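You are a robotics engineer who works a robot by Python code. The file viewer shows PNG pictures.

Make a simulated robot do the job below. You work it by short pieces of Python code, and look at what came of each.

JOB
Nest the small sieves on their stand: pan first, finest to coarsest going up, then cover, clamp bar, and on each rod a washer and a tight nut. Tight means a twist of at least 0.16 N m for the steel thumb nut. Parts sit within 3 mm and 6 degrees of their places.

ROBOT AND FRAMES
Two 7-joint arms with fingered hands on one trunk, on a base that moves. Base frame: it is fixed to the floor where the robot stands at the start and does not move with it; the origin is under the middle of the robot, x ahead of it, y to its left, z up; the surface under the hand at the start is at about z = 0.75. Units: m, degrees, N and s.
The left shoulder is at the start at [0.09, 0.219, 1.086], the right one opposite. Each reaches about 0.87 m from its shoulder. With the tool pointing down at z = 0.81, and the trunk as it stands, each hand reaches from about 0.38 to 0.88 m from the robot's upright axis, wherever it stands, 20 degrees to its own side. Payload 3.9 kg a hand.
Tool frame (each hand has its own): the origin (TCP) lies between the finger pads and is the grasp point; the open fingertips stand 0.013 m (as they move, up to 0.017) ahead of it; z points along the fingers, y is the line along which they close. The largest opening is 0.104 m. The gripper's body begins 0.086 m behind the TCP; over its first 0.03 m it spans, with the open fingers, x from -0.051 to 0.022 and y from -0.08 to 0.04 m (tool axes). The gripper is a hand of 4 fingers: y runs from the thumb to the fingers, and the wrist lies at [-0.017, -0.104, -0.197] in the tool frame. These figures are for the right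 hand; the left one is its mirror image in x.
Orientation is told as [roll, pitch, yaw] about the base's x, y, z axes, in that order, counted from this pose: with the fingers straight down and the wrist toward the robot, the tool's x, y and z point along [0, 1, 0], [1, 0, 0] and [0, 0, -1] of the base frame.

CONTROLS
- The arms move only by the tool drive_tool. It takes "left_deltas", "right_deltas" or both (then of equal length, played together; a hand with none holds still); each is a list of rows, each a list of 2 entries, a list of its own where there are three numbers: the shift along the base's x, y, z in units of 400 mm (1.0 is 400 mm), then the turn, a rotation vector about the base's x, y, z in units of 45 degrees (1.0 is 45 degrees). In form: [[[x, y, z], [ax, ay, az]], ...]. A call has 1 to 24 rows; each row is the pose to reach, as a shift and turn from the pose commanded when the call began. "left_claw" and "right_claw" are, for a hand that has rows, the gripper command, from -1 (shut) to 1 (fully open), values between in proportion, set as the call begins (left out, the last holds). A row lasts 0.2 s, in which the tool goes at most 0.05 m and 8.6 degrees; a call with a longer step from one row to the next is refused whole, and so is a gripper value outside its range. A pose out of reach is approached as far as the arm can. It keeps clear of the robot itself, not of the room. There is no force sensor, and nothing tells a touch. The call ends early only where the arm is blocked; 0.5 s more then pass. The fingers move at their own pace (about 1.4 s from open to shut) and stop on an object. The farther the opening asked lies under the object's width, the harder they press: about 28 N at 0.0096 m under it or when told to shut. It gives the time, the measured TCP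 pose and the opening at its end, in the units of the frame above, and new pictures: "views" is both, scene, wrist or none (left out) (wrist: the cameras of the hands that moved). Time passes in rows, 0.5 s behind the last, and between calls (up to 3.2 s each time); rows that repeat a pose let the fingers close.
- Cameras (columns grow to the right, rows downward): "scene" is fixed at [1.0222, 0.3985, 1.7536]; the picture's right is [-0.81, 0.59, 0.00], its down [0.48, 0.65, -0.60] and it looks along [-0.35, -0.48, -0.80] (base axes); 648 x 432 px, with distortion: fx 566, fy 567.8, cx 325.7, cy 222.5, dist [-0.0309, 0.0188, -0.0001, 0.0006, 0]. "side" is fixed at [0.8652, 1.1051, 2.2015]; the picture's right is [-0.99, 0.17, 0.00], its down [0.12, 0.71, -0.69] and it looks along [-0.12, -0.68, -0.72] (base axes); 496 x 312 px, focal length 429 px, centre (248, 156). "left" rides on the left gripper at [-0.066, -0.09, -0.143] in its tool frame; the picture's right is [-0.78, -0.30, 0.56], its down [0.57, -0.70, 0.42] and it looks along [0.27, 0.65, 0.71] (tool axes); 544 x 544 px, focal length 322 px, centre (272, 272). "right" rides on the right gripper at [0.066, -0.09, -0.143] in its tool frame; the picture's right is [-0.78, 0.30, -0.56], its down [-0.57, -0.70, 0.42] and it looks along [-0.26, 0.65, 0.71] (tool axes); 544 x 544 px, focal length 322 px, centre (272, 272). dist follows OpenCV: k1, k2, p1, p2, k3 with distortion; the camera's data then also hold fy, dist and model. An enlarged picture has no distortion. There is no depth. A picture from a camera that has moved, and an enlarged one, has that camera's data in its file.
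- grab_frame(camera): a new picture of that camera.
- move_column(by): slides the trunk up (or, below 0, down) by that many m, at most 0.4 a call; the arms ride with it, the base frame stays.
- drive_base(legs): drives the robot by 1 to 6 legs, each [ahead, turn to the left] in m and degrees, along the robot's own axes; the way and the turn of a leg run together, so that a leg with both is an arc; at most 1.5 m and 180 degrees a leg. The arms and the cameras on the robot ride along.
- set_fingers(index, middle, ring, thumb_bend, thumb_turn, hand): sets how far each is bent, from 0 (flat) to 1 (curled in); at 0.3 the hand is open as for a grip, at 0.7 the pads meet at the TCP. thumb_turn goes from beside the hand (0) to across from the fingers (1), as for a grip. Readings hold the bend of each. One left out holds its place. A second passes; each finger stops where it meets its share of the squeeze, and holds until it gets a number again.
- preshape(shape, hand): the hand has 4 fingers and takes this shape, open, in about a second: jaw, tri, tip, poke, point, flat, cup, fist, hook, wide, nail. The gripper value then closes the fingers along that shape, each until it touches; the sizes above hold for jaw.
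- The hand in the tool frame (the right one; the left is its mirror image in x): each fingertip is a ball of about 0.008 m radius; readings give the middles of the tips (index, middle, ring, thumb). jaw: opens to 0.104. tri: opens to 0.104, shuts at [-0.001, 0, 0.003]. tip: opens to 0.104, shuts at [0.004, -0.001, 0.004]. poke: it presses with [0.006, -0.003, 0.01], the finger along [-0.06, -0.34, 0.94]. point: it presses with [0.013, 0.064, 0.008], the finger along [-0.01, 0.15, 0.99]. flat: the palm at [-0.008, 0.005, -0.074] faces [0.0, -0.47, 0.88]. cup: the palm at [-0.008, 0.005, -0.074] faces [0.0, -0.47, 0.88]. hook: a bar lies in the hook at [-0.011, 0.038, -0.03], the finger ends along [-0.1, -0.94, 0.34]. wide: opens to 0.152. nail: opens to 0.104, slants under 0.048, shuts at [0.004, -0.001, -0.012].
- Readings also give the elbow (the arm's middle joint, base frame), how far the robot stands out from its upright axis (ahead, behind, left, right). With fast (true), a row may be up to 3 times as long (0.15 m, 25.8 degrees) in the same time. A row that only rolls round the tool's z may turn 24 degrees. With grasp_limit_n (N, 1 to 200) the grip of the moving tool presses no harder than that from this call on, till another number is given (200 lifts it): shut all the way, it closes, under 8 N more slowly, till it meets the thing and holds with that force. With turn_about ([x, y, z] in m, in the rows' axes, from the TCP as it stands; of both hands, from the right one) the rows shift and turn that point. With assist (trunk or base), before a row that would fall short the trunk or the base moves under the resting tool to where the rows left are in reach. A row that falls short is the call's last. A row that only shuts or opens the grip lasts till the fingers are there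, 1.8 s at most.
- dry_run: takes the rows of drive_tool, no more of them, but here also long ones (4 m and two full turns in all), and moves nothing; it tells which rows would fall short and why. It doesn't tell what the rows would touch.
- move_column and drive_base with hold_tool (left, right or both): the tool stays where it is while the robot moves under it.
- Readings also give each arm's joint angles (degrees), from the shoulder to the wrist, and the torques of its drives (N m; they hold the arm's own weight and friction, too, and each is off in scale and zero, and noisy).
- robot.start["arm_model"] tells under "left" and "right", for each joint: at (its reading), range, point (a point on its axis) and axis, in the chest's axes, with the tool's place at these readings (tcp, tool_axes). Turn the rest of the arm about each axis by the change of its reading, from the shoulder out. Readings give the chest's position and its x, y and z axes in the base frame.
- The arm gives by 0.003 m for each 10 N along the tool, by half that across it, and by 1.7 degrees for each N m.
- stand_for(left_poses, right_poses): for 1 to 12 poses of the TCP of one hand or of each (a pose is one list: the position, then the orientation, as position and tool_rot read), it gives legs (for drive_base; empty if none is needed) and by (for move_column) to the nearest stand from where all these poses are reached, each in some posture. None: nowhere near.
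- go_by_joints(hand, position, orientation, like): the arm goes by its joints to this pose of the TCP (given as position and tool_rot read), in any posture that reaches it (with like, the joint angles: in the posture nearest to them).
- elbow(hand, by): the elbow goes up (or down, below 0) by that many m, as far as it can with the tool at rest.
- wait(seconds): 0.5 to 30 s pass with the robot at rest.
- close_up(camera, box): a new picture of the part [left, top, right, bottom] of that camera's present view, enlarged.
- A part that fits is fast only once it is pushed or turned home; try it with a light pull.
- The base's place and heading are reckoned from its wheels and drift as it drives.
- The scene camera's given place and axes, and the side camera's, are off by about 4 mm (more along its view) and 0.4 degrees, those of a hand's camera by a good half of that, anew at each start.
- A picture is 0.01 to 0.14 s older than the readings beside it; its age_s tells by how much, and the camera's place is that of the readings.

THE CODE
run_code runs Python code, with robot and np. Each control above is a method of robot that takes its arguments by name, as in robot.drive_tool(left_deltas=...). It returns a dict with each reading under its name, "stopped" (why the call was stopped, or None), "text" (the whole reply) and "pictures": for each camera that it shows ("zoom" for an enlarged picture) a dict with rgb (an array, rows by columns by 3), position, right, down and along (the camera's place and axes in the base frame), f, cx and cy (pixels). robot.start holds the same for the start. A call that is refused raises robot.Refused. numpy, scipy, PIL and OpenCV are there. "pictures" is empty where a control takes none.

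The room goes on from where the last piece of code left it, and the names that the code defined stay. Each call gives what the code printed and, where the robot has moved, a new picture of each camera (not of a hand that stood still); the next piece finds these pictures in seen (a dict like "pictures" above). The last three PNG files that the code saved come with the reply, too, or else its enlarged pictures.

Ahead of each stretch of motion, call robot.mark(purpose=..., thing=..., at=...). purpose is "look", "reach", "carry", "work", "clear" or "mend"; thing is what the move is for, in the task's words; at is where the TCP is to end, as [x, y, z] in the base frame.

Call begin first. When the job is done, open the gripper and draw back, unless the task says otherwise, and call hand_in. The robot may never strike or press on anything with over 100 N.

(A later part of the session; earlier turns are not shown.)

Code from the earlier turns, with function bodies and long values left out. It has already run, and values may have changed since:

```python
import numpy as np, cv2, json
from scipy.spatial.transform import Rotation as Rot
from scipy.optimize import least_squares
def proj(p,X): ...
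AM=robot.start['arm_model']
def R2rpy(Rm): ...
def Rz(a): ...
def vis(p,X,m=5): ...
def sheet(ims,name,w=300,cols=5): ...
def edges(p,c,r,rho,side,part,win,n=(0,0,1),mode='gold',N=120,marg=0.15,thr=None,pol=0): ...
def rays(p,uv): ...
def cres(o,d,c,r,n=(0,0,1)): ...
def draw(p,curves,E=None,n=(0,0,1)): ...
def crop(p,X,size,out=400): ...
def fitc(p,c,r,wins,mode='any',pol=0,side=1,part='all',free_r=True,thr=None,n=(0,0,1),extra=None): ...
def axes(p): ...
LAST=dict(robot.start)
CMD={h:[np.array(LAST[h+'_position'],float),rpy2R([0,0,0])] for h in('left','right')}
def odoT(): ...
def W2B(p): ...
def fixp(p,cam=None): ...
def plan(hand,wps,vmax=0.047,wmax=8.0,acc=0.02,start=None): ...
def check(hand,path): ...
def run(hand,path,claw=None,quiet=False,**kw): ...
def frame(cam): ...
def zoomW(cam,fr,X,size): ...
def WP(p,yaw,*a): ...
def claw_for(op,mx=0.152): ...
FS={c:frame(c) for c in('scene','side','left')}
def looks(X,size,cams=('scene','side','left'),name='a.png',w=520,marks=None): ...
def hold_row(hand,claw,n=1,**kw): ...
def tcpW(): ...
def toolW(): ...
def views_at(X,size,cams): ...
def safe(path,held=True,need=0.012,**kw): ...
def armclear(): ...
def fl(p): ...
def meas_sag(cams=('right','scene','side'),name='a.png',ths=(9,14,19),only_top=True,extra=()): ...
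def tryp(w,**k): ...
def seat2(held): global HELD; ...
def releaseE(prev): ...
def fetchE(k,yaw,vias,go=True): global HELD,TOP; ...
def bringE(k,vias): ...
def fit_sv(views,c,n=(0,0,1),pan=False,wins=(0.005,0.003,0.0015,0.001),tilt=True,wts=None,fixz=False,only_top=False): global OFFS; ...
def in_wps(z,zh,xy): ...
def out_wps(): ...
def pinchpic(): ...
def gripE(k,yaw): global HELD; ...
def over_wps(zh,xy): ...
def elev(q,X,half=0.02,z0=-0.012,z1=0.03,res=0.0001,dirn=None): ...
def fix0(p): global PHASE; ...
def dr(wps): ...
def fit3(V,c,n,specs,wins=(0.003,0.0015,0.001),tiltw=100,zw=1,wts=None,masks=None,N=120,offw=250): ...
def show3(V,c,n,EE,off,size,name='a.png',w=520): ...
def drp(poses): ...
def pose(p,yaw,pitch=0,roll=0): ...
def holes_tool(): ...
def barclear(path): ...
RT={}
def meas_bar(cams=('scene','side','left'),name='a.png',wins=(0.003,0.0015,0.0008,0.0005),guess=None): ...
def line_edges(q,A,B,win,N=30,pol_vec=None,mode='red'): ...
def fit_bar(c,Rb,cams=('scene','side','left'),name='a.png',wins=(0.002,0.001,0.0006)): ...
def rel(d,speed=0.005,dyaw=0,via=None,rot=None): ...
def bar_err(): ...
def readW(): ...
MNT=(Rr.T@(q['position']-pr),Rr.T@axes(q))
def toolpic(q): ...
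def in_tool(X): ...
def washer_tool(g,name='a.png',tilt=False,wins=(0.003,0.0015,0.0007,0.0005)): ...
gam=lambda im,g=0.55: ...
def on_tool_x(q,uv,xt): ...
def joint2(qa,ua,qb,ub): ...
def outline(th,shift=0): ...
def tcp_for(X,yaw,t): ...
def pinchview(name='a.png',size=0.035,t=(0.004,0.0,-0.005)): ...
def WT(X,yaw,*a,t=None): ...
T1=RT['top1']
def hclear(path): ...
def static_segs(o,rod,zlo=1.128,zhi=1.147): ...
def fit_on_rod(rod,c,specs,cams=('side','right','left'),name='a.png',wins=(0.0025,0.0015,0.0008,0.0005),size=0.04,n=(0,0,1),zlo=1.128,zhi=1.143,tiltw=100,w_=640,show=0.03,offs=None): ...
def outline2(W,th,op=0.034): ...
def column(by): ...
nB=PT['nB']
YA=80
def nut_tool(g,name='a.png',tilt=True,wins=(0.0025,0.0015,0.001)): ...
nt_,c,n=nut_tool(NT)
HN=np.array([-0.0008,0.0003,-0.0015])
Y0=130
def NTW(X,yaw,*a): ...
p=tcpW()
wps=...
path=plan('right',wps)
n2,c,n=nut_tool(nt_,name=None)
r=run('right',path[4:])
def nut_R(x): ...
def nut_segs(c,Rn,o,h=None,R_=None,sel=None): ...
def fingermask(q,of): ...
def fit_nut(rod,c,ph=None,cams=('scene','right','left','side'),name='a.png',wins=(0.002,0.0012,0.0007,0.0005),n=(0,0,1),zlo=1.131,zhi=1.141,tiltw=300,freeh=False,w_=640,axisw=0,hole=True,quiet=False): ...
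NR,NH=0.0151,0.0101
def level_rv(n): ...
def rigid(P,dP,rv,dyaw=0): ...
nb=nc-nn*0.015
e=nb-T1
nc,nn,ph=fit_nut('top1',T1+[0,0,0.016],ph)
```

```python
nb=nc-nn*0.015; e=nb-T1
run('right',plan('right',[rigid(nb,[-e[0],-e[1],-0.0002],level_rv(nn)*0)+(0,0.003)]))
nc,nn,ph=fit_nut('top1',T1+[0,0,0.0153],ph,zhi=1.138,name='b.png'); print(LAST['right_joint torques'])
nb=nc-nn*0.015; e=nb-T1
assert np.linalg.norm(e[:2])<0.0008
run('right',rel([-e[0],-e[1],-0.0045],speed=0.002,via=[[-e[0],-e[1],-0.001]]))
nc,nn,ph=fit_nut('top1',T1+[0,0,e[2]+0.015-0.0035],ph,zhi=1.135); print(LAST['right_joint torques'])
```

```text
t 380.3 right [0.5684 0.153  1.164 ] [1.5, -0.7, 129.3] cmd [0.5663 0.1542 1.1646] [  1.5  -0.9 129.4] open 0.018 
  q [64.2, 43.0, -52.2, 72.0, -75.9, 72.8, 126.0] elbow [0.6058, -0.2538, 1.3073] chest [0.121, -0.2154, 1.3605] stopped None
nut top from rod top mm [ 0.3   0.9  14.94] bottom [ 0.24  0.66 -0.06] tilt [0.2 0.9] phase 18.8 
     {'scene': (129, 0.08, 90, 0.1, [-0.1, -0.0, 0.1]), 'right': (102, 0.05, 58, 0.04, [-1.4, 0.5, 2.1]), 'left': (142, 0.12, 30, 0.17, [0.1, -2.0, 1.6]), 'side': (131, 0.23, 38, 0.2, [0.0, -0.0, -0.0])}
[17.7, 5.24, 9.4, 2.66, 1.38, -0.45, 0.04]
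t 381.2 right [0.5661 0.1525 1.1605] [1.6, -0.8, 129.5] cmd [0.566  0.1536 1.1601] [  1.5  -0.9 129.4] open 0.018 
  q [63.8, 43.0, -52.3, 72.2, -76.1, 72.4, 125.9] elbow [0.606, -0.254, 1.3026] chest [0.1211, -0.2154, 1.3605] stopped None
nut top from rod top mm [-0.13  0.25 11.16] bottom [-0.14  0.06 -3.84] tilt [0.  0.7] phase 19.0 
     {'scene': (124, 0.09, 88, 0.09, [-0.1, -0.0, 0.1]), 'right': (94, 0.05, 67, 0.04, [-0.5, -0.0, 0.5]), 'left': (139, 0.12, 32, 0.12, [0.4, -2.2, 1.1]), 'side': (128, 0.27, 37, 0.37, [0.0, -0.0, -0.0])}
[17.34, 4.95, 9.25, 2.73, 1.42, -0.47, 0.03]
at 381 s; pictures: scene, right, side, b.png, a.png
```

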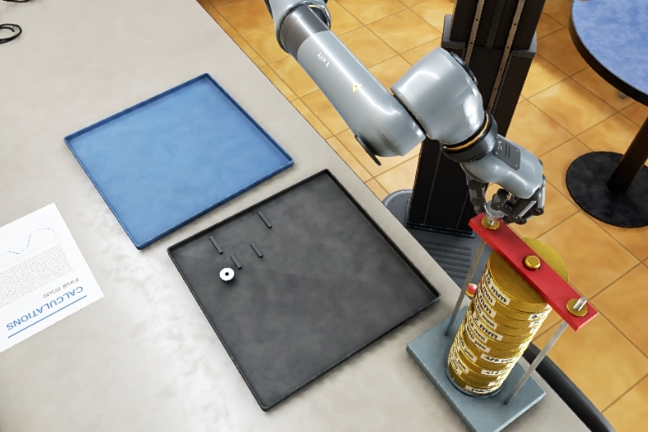

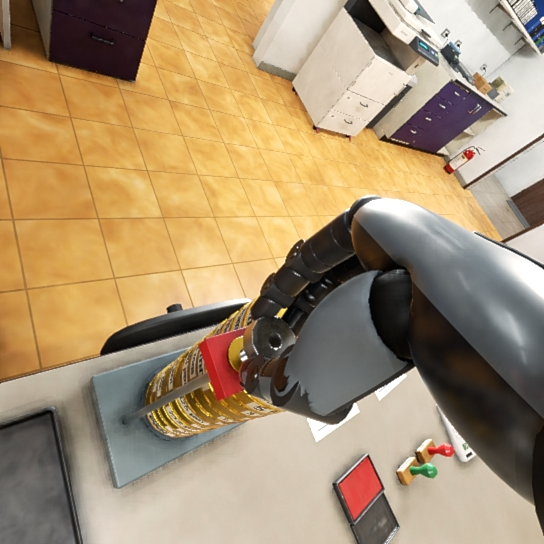

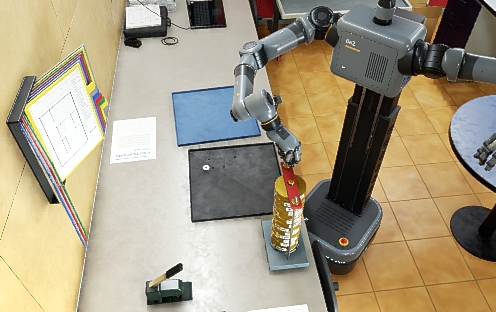

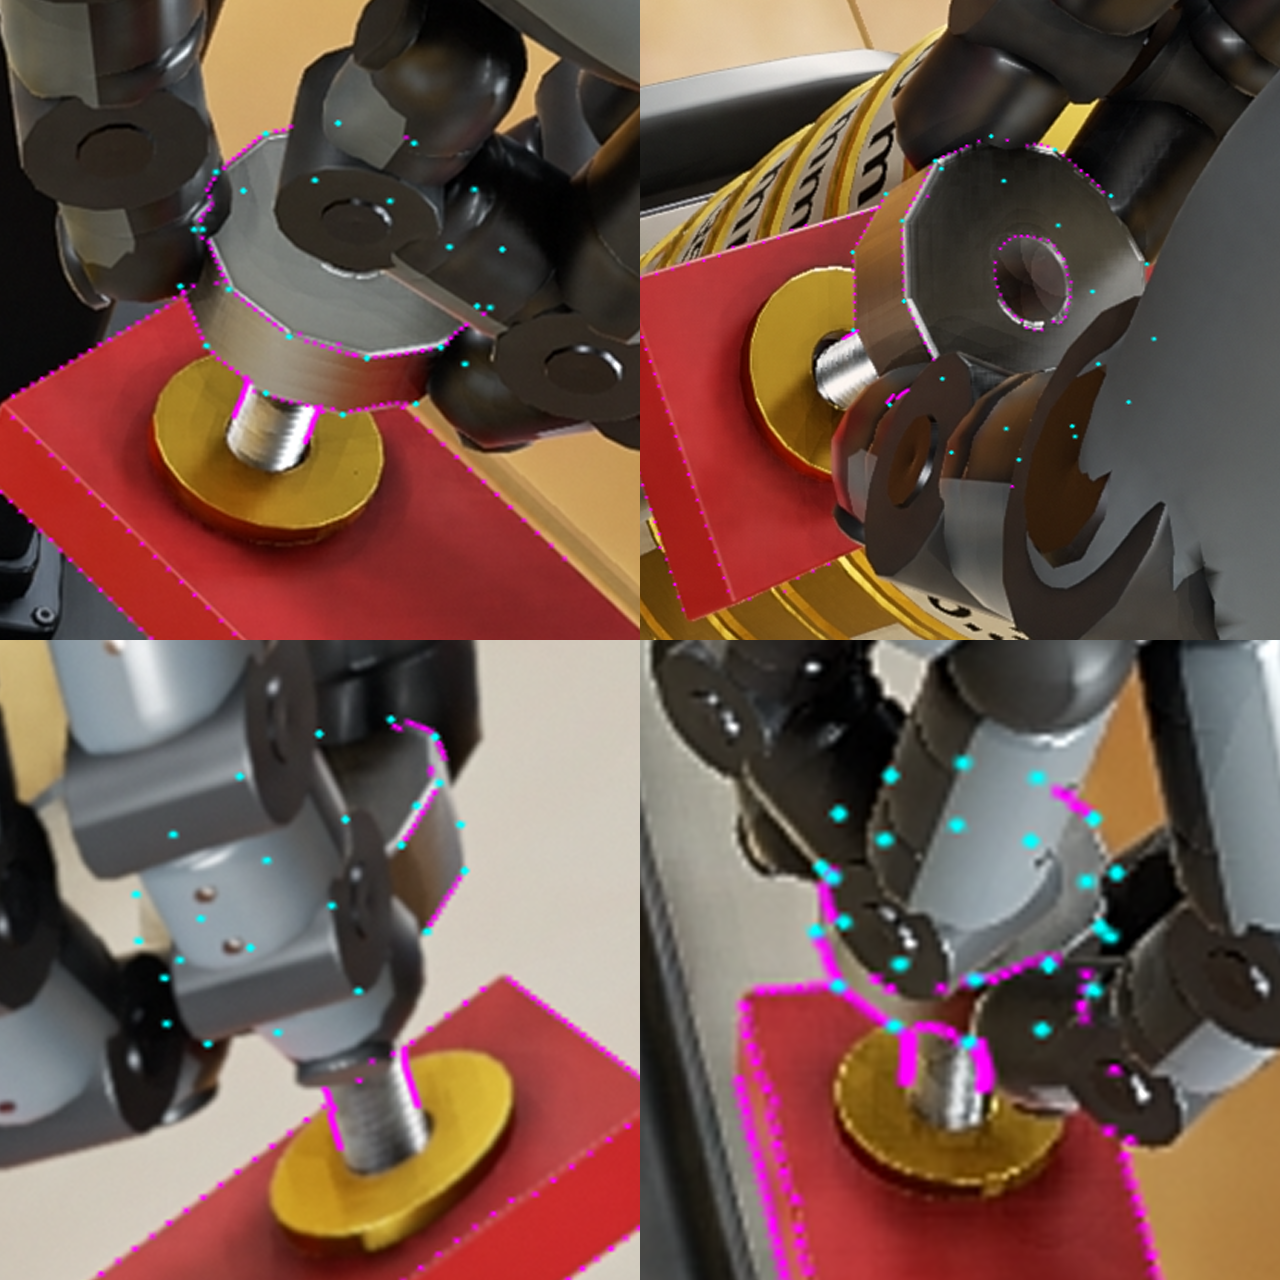

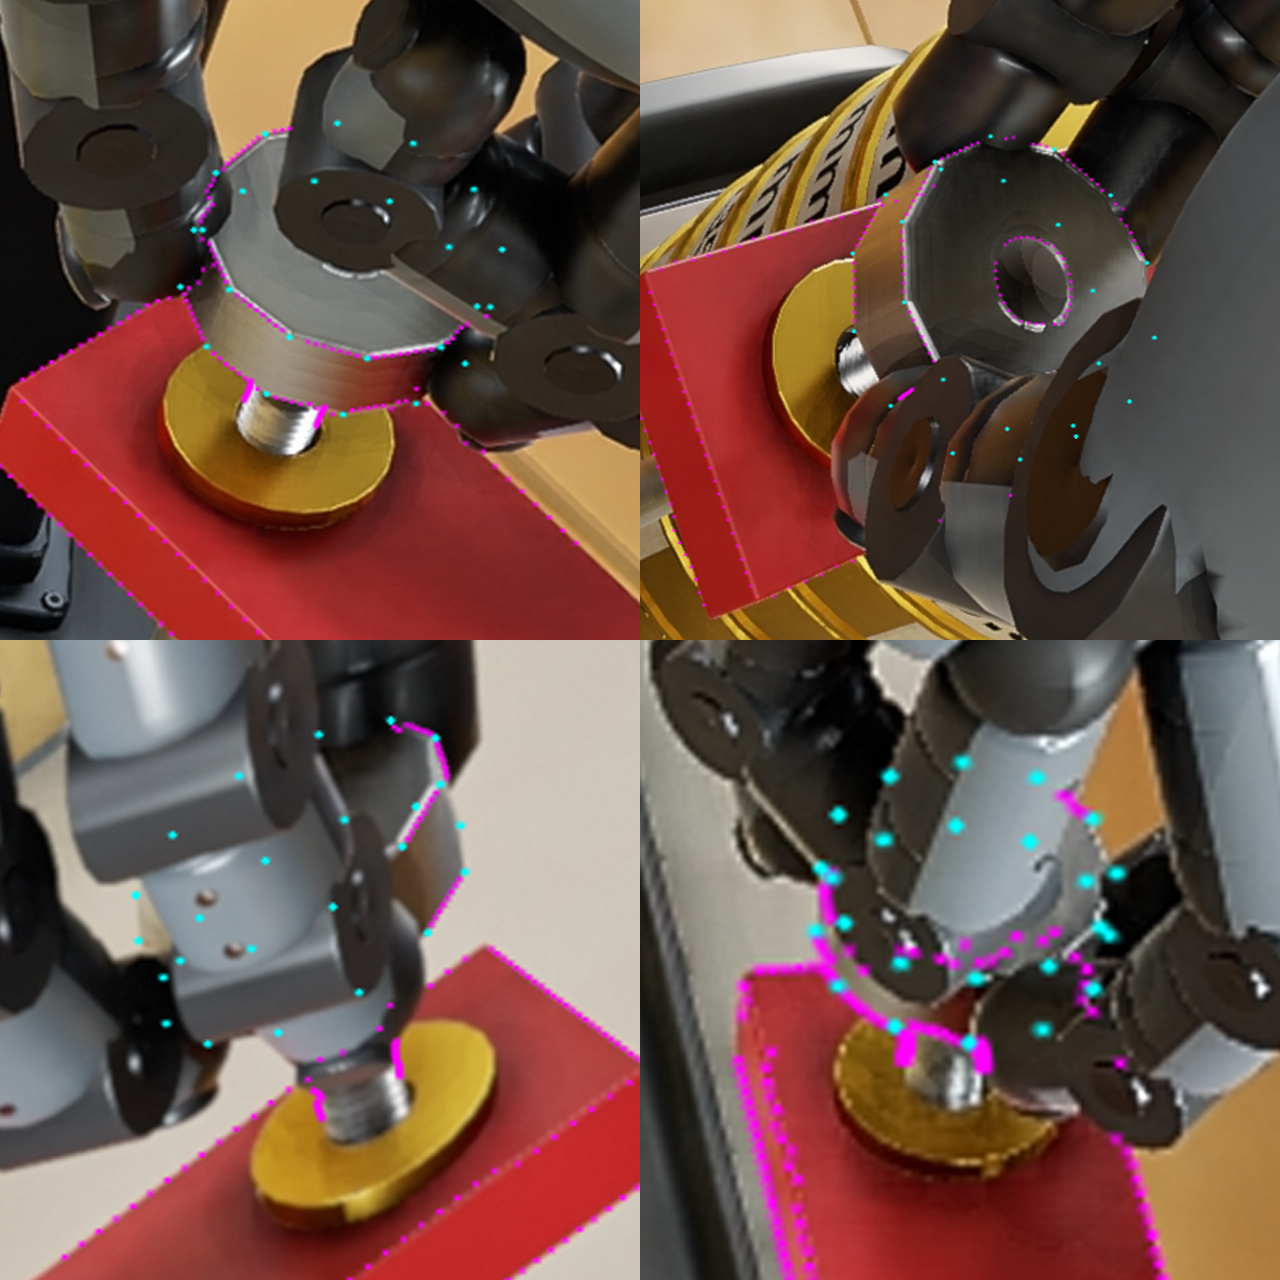

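```python
for k in range(5):
    z0=nc[2]; e=nc-nn*0.008-T1; step=min(0.004,z0-1.1437+0.001)
    r=run('right',rel([-e[0]*0.6,-e[1]*0.6,-step],speed=0.003),quiet=True)
    nc,nn,ph=fit_nut('top1',np.r_[T1[:2],z0-step*0.7],ph,zhi=1.13,quiet=True,cams=('scene','right','left')); print('   step',step,'moved',round(z0-nc[2],4),r['right_joint torques'],r['right_position'][2]-CMD['right'][0][2])
    if z0-nc[2]<step-0.0011 or nc[2]<1.1445: break
```

```text
nut top from rod top mm [-0.37  0.49  7.42] bottom [-0.35  0.34 -7.57] tilt [-0.   0.6] phase 19.3 
   step 0.004 moved 0.0037 [17.55, 4.93, 9.42, 2.59, 1.48, -0.41, 0.0] -0.00016221631606017084
nut top from rod top mm [-0.39  0.33  3.12] bottom [ -0.27   0.29 -11.88] tilt [-0.4  0.1] phase 19.0 
   step 0.004 moved 0.0043 [17.65, 4.21, 9.37, 2.66, 1.58, -0.3, 0.0] -6.221631606018185e-05
nut top from rod top mm [ 0.16  0.22 -0.59] bottom [  0.27   0.24 -15.59] tilt [-0.4 -0.1] phase 17.7 
   step 0.004 moved 0.0037 [17.96, 3.86, 8.95, 2.6, 1.43, -0.45, -0.03] 0.001437783683939875
nut top from rod top mm [ 0.18  0.23 -0.57] bottom [  0.27   0.26 -15.57] tilt [-0.3 -0.1] phase 17.9 
   step 0.004 moved -0.0 [14.24, 3.2, 6.19, 2.22, 0.71, 0.1, -0.03] 0.0037377836839398437
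at 384 s; pictures: scene, right, side, a.png
```

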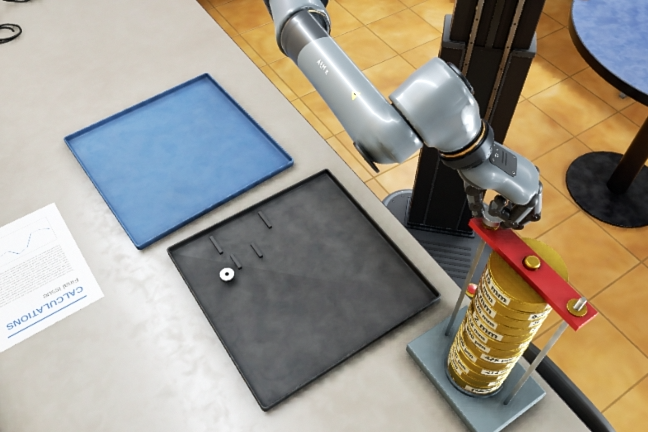

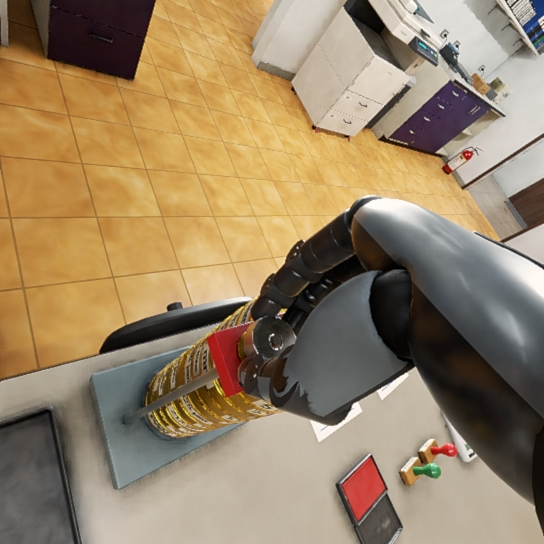

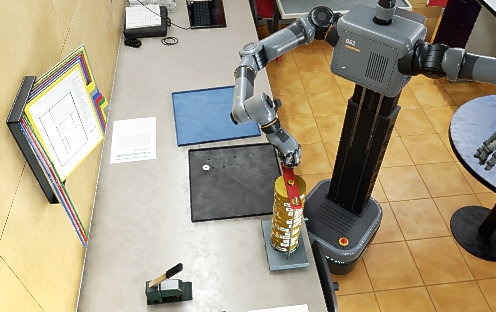

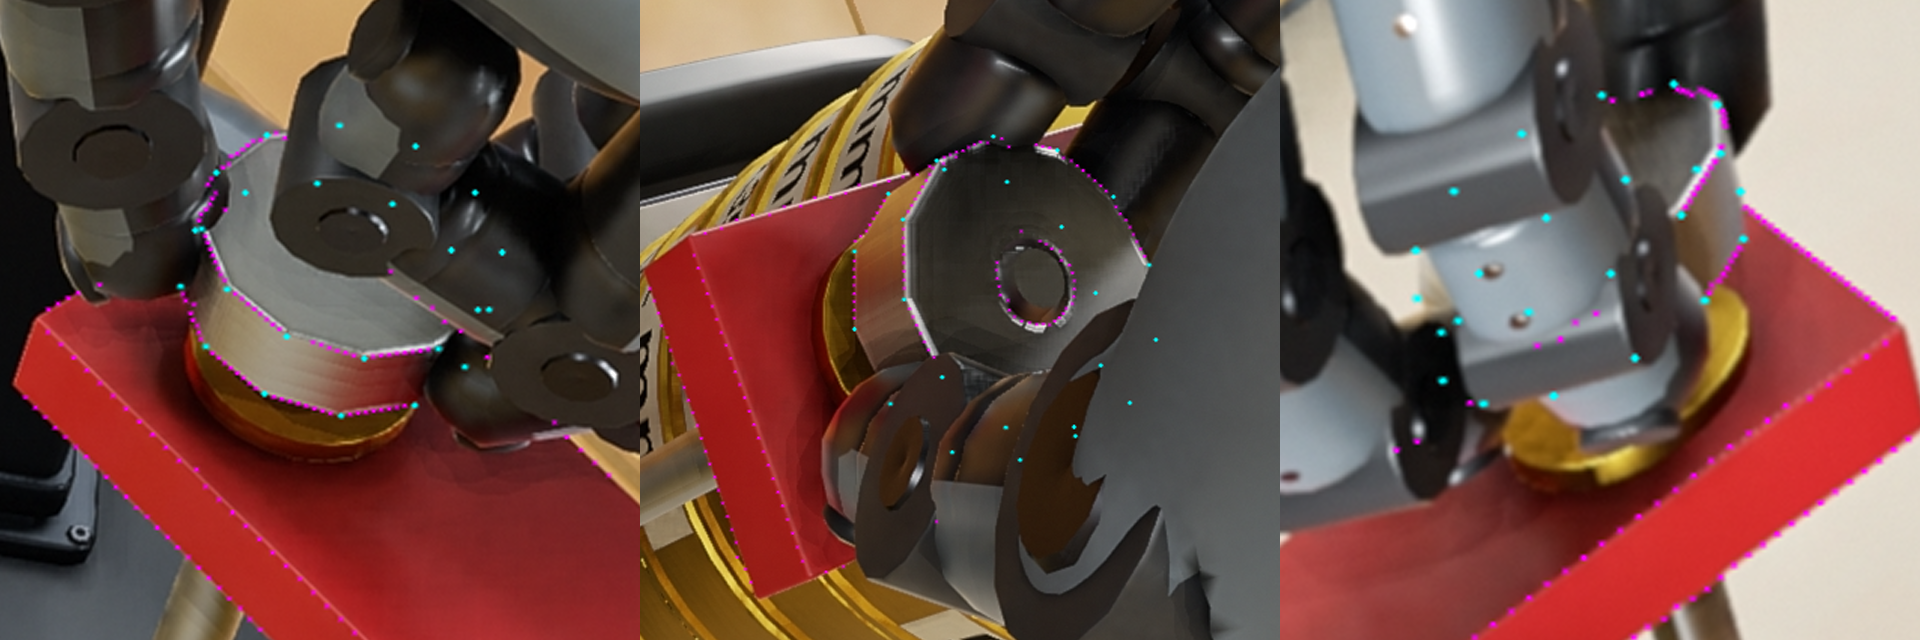

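```python
HN=np.array([-0.001,0.0005,-0.0015])
def yawW(): return R2rpy(toolW())[2]
def turn_path(dyaw,dz=0,dxy=(0,0),step=8.0,level=0.0):
    P=tcpW()+toolW()@HN; N=int(np.ceil(abs(dyaw)/step)); out=[]; R0_=toolW()
    for k in range(1,N+1):
        t=k/N; Rw=Rz(dyaw*t)@R0_; out.append((W2B(P+np.r_[np.array(dxy)*t,dz*t]-Rw@HN),odoT()[0].T@Rw))
    return out
print('pivot error mm',(tcpW()+toolW()@HN-nc)*1000)
robot.mark(purpose='work',thing='nut',at=fl([T1[0],T1[1],1.143]))
path=turn_path(-64,dz=0.0008); print(check('right',path))
r=run('right',path); print(r['right_joint torques'],r['right_fingertips'])
nc,nn,ph=fit_nut('top1',nc-[0,0,0.0005],ph-64,zhi=1.13,cams=('scene','right','left'))
```

```text
pivot error mm [-1.4556 -0.4625 -3.98  ]
every row is in reach
t 387.9 right [0.5649 0.1549 1.146 ] [1.3, -1.2, 65.7] cmd [0.5657 0.1539 1.1449] [ 1.5 -0.9 65.4] open 0.0184 
  q [130.6, 42.2, -144.6, 114.4, 37.5, -14.5, 116.2] elbow [0.5261, -0.2135, 1.5783] chest [0.1202, -0.215, 1.3628] stopped None
[11.94, 2.67, 2.87, -2.04, 0.02, 0.17, -0.06] [[0.0088, 0.0144, 0.0037], [-0.0113, 0.0166, 0.0043], [-0.0301, -0.0033, -0.0645], [-0.0014, -0.0199, 0.0025]]
nut top from rod top mm [ 0.57  0.08 -1.23] bottom [  0.7    0.09 -16.22] tilt [-0.5 -0.1] phase 17.1 
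     {'scene': (62, 0.06, 9, 0.02, [-0.1, -0.0, 0.0]), 'right': (78, 0.07, 70, 0.03, [-0.3, -0.9, 2.1]), 'left': (74, 0.03, 76, 0.13, [-0.3, 0.6, -0.1])}
at 388 s; pictures: scene, right, side, a.png
```

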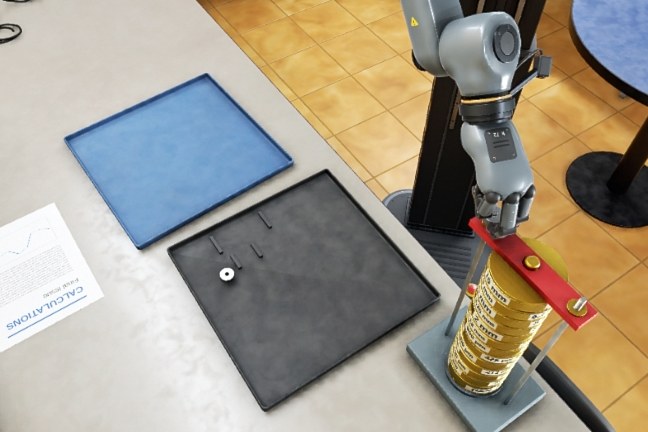

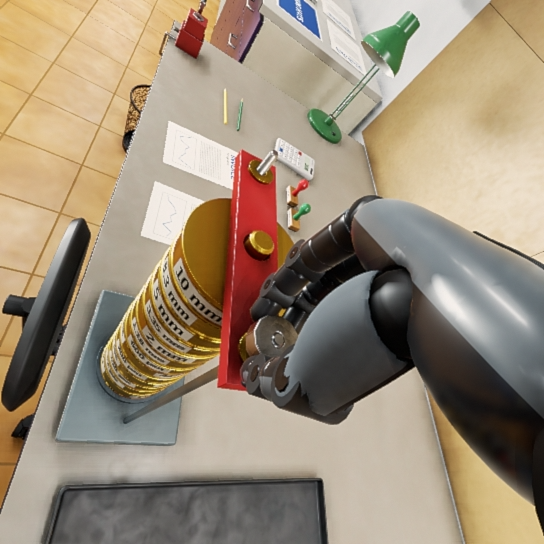

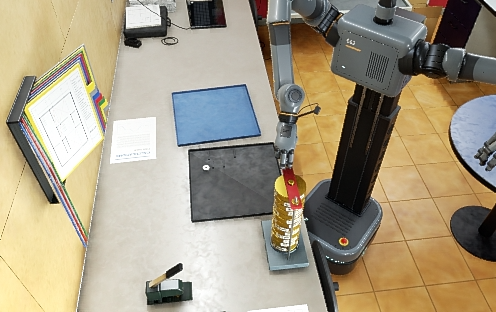

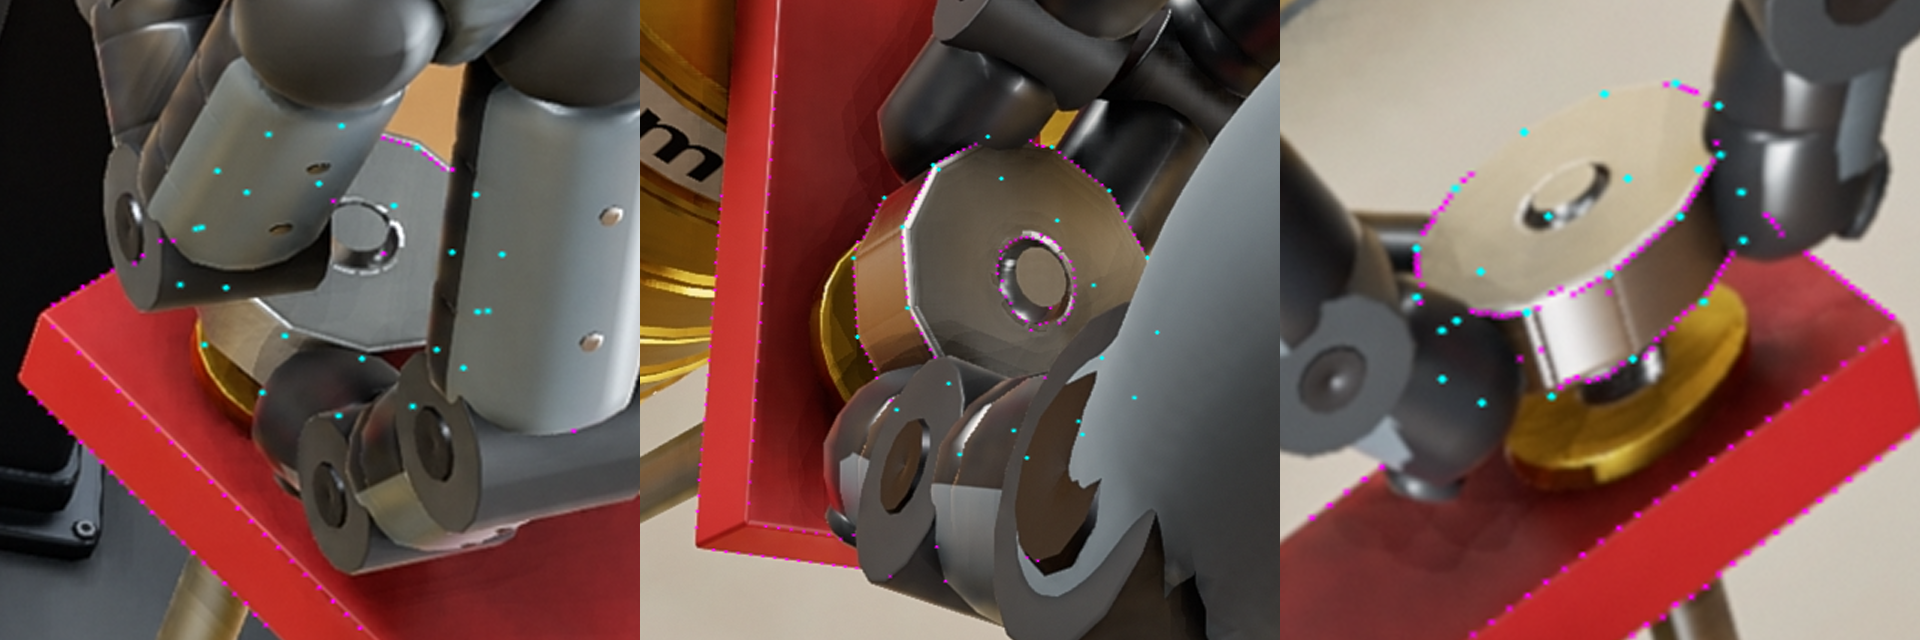

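```python
for dy in(-96,-112,-128,-144): print(dy,check('right',turn_path(dy,dz=dy/360*0.004))[:200])
path=turn_path(-104,dz=-104/360*0.004); assert check('right',path).startswith('every')
r=run('right',path); print(r['right_joint torques'],r['right_fingertips'],armclear())
nc,nn,ph=fit_nut('top1',nc-[0,0,0.0011],ph-104,zhi=1.13,cams=('scene','right','side','left'))
```

```text
-96 every row is in reach
-112 every row is in reach
-128 every row is in reach
-144 every row is in reach
t 391.0 right [0.5692 0.1563 1.1455] [1.3, -0.9, -38.2] cmd [0.5672 0.155  1.1437] [  1.5  -0.9 -38.6] open 0.0188 
  q [118.5, 19.5, -116.9, 85.4, 108.9, -87.0, 154.8] elbow [0.4914, -0.1063, 1.5049] chest [0.1213, -0.2153, 1.3622] stopped None
[12.99, 4.88, 5.53, -2.06, 0.66, -0.58, -0.27] [[0.0088, 0.0144, 0.0037], [-0.0104, 0.0166, 0.0024], [-0.0301, -0.0033, -0.0645], [0.001, -0.0185, 0.0028]] [np.float64(0.218), np.float64(0.242)]
nut top from rod top mm [ 0.4   0.01 -1.35] bottom [  1.01  -0.18 -16.34] tilt [-2.3  0.7] phase 1.0 
     {'scene': (65, 0.07, 84, 0.09, [-0.0, 0.0, 0.0]), 'right': (41, 0.06, 42, 0.25, [-1.3, 5.5, 5.8]), 'side': (73, 0.11, 121, 0.29, [-0.0, 0.0, 0.0]), 'left': (83, 0.07, 48, 0.17, [-0.2, -0.0, 0.5])}
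at 391 s; pictures: scene, right, side, a.png
```

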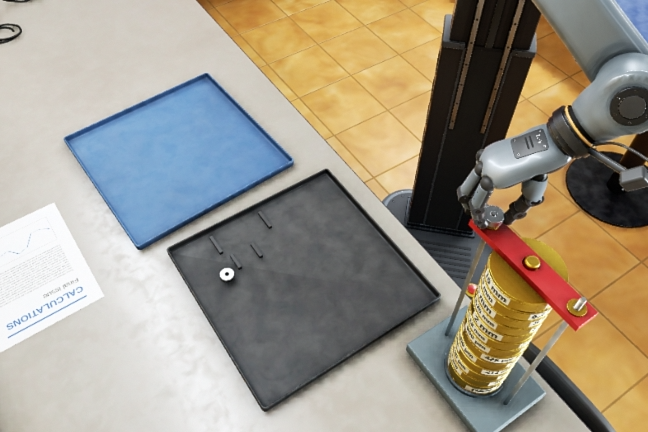

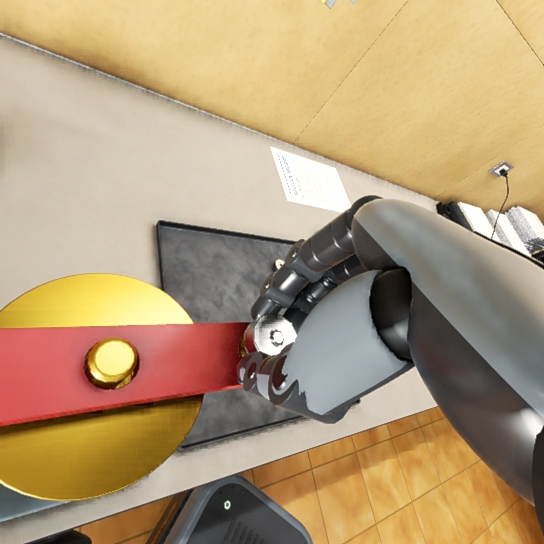

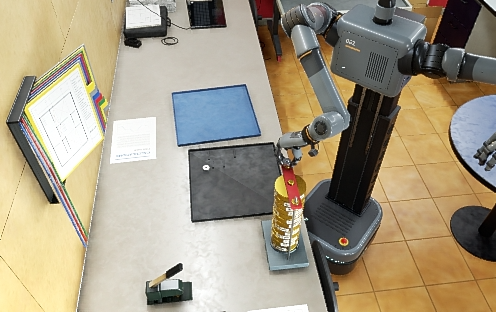

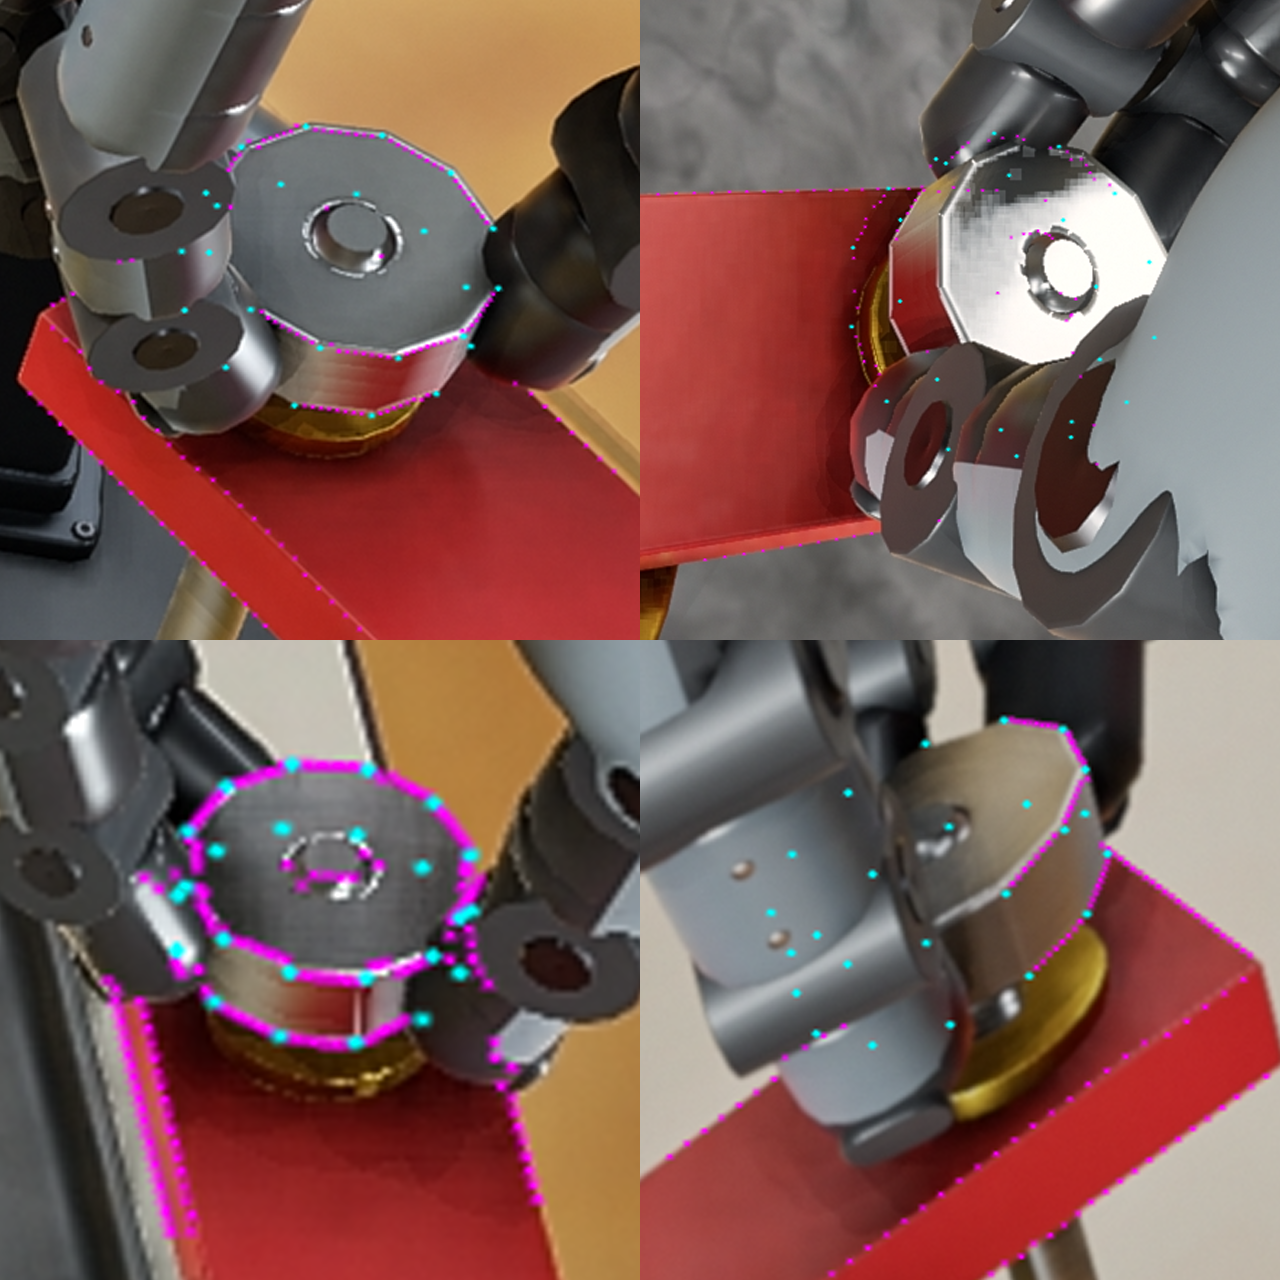

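```python
nc,nn,ph=fit_nut('top1',nc,ph,zhi=1.13,cams=('scene','side','left'),name=None,wins=(0.001,0.0007,0.0005))
m=AM['right']; ax=np.array(m['axis'][6]); Rt=np.array(m['tool_axes']).T; print('q7 axis in tool',Rt.T@ax,'point',Rt.T@(np.array(m['point'][6])-m['tcp']))
q=zoomW('left',frame('left'),T1-[0,0,0.012],0.02); q2=zoomW('left',frame('left'),nB,0.03) if vis(fixp(frame('left')),nB,0) else None
q3=zoomW('side',FS['side'],nB,0.02); q4=zoomW('scene',FS['scene'],nB,0.02)
sheet([crop(q,T1-[0,0,0.012],0.025,700)]+[crop(dict(k_,rgb=gam(k_['rgb'])),nB-[0,0,0.007],0.025,700) for k_ in (q2,q3,q4) if k_ is not None],'a.png',700,2)
print(fixp(frame('left'))['position'])
```

```text
nut top from rod top mm [ 0.37 -0.01 -1.33] bottom [  0.94  -0.21 -16.32] tilt [-2.2  0.7] phase 0.4 
     {'scene': (64, 0.1, 83, 0.09, [-0.0, 0.0, 0.0]), 'side': (73, 0.12, 121, 0.27, [-0.0, 0.0, 0.0]), 'left': (84, 0.07, 48, 0.14, [-0.2, 0.0, 0.5])}
q7 axis in tool [-0.      0.6018  0.7986] point [-0.0168 -0.0714 -0.1526]
[-0.0185  0.3705  1.523 ]
at 391 s; pictures: a.png
```

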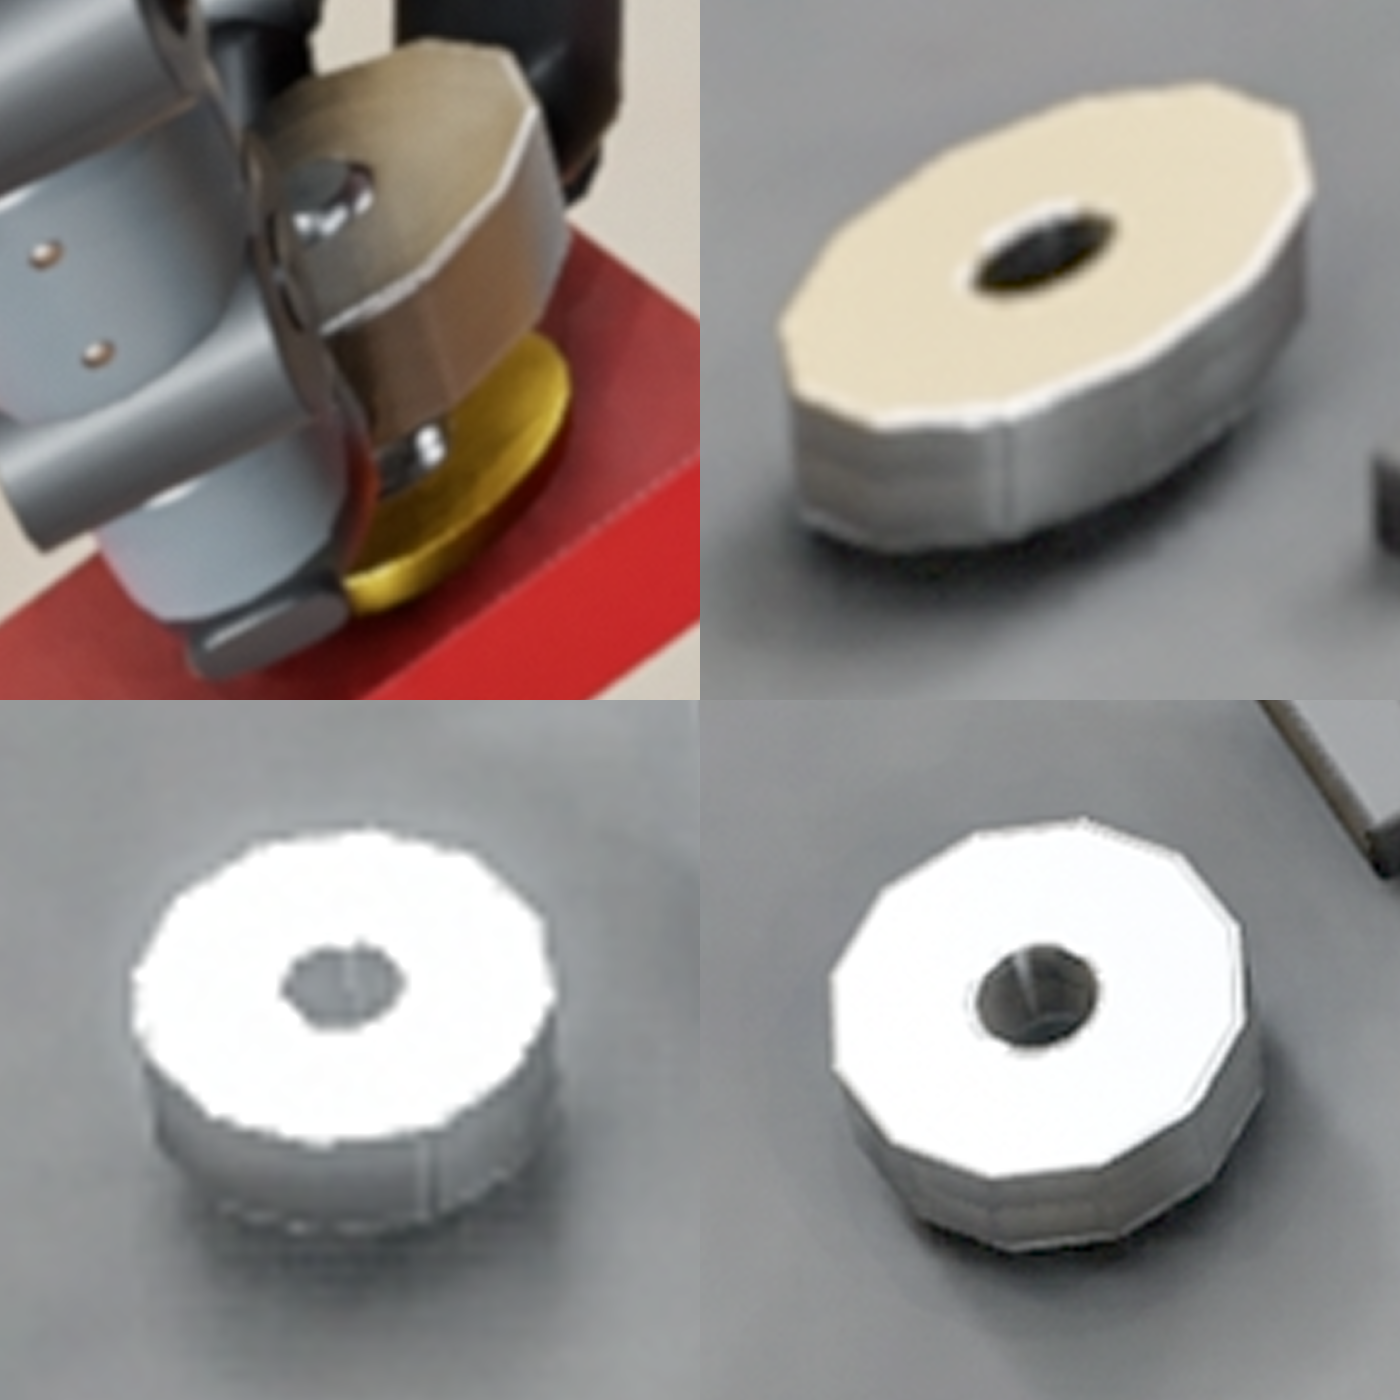

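```python
CLO=claw_for(0.040,0.104)
r=hold_row('right',CLO,n=1); print(r['right_joint torques'],r['right_fingertips'])
nc,nn,ph=fit_nut('top1',nc,ph,zhi=1.13,cams=('scene','side','left'),wins=(0.0015,0.001,0.0007,0.0005))
MS=[]
def mount_sample():
    q=fixp(frame('right')); pr,Rr=readW(); MS.append((Rr.T@(q['position']-pr),Rr.T@axes(q))); return MS[-1][0]
print(mount_sample(),MNT[0])
def nut_cam(guess,name=None):
    """nut's top centre in the tool frame, from the hand camera alone (fixed mount; distance from the known height)"""
    fr=frame('right'); q=zoomW('right',fr,guess,0.03); A=axes(q)
    q=dict(q); A0=axes(fixp(fr)); q['position']=tcpW()+toolW()@MNT[0]; Rfix=toolW()@MNT[1]@A0.T
    for k in('right','down','along'): q[k]=Rfix@q[k]
    c,rs,E,m=fitc(q,guess,0.0147,(0.004,0.002,0.001),pol=0,side=1,free_r=False,extra=[(0.0047,0,-1)])
    if name: sheet([crop(dict(q,rgb=draw(q,[('',c,r_) for r_ in rs])),c,0.03,700)],name,700,1)
    t=toolW().T@(c-tcpW()); print('nut seen in tool mm',np.round(t*1000,1),'true minus commanded',np.round((guess-c)*1000,1),round(m,2)); return c
cs_=nut_cam(nc,'b.png')
```

```text
t 392.5 right [0.5666 0.1542 1.1427] [1.1, -1.1, -38.2] cmd [0.5672 0.155  1.1437] [  1.5  -0.9 -38.6] open 0.0409 
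  q [118.3, 19.4, -116.8, 85.6, 109.0, -86.9, 154.9] elbow [0.4896, -0.1029, 1.5073] chest [0.1204, -0.2162, 1.3627] stopped None
[16.51, 7.9, 5.24, -4.59, -1.06, -0.61, -0.02] [[0.0089, 0.0274, 0.0038], [-0.0112, 0.0278, 0.004], [-0.0306, -0.0056, -0.0558], [0.0004, -0.0293, 0.0017]]
nut top from rod top mm [ 0.24  0.14 -1.12] bottom [  0.46  -0.06 -16.12] tilt [-0.8  0.7] phase 0.2 
     {'scene': (68, 0.11, 136, 0.06, [-0.1, -0.0, 0.0]), 'side': (84, 0.09, 136, 0.2, [-0.0, 0.0, -0.0]), 'left': (86, 0.08, 62, 0.13, [-0.2, -1.2, 0.1])}
[ 0.0663 -0.088  -0.1427] [ 0.0661 -0.0872 -0.1414]
nut seen in tool mm [ 0.3  3.2 -5.2] true minus commanded [-1.2  1.1  0. ] 0.32
at 392 s; pictures: scene, right, side, a.png, b.png
```

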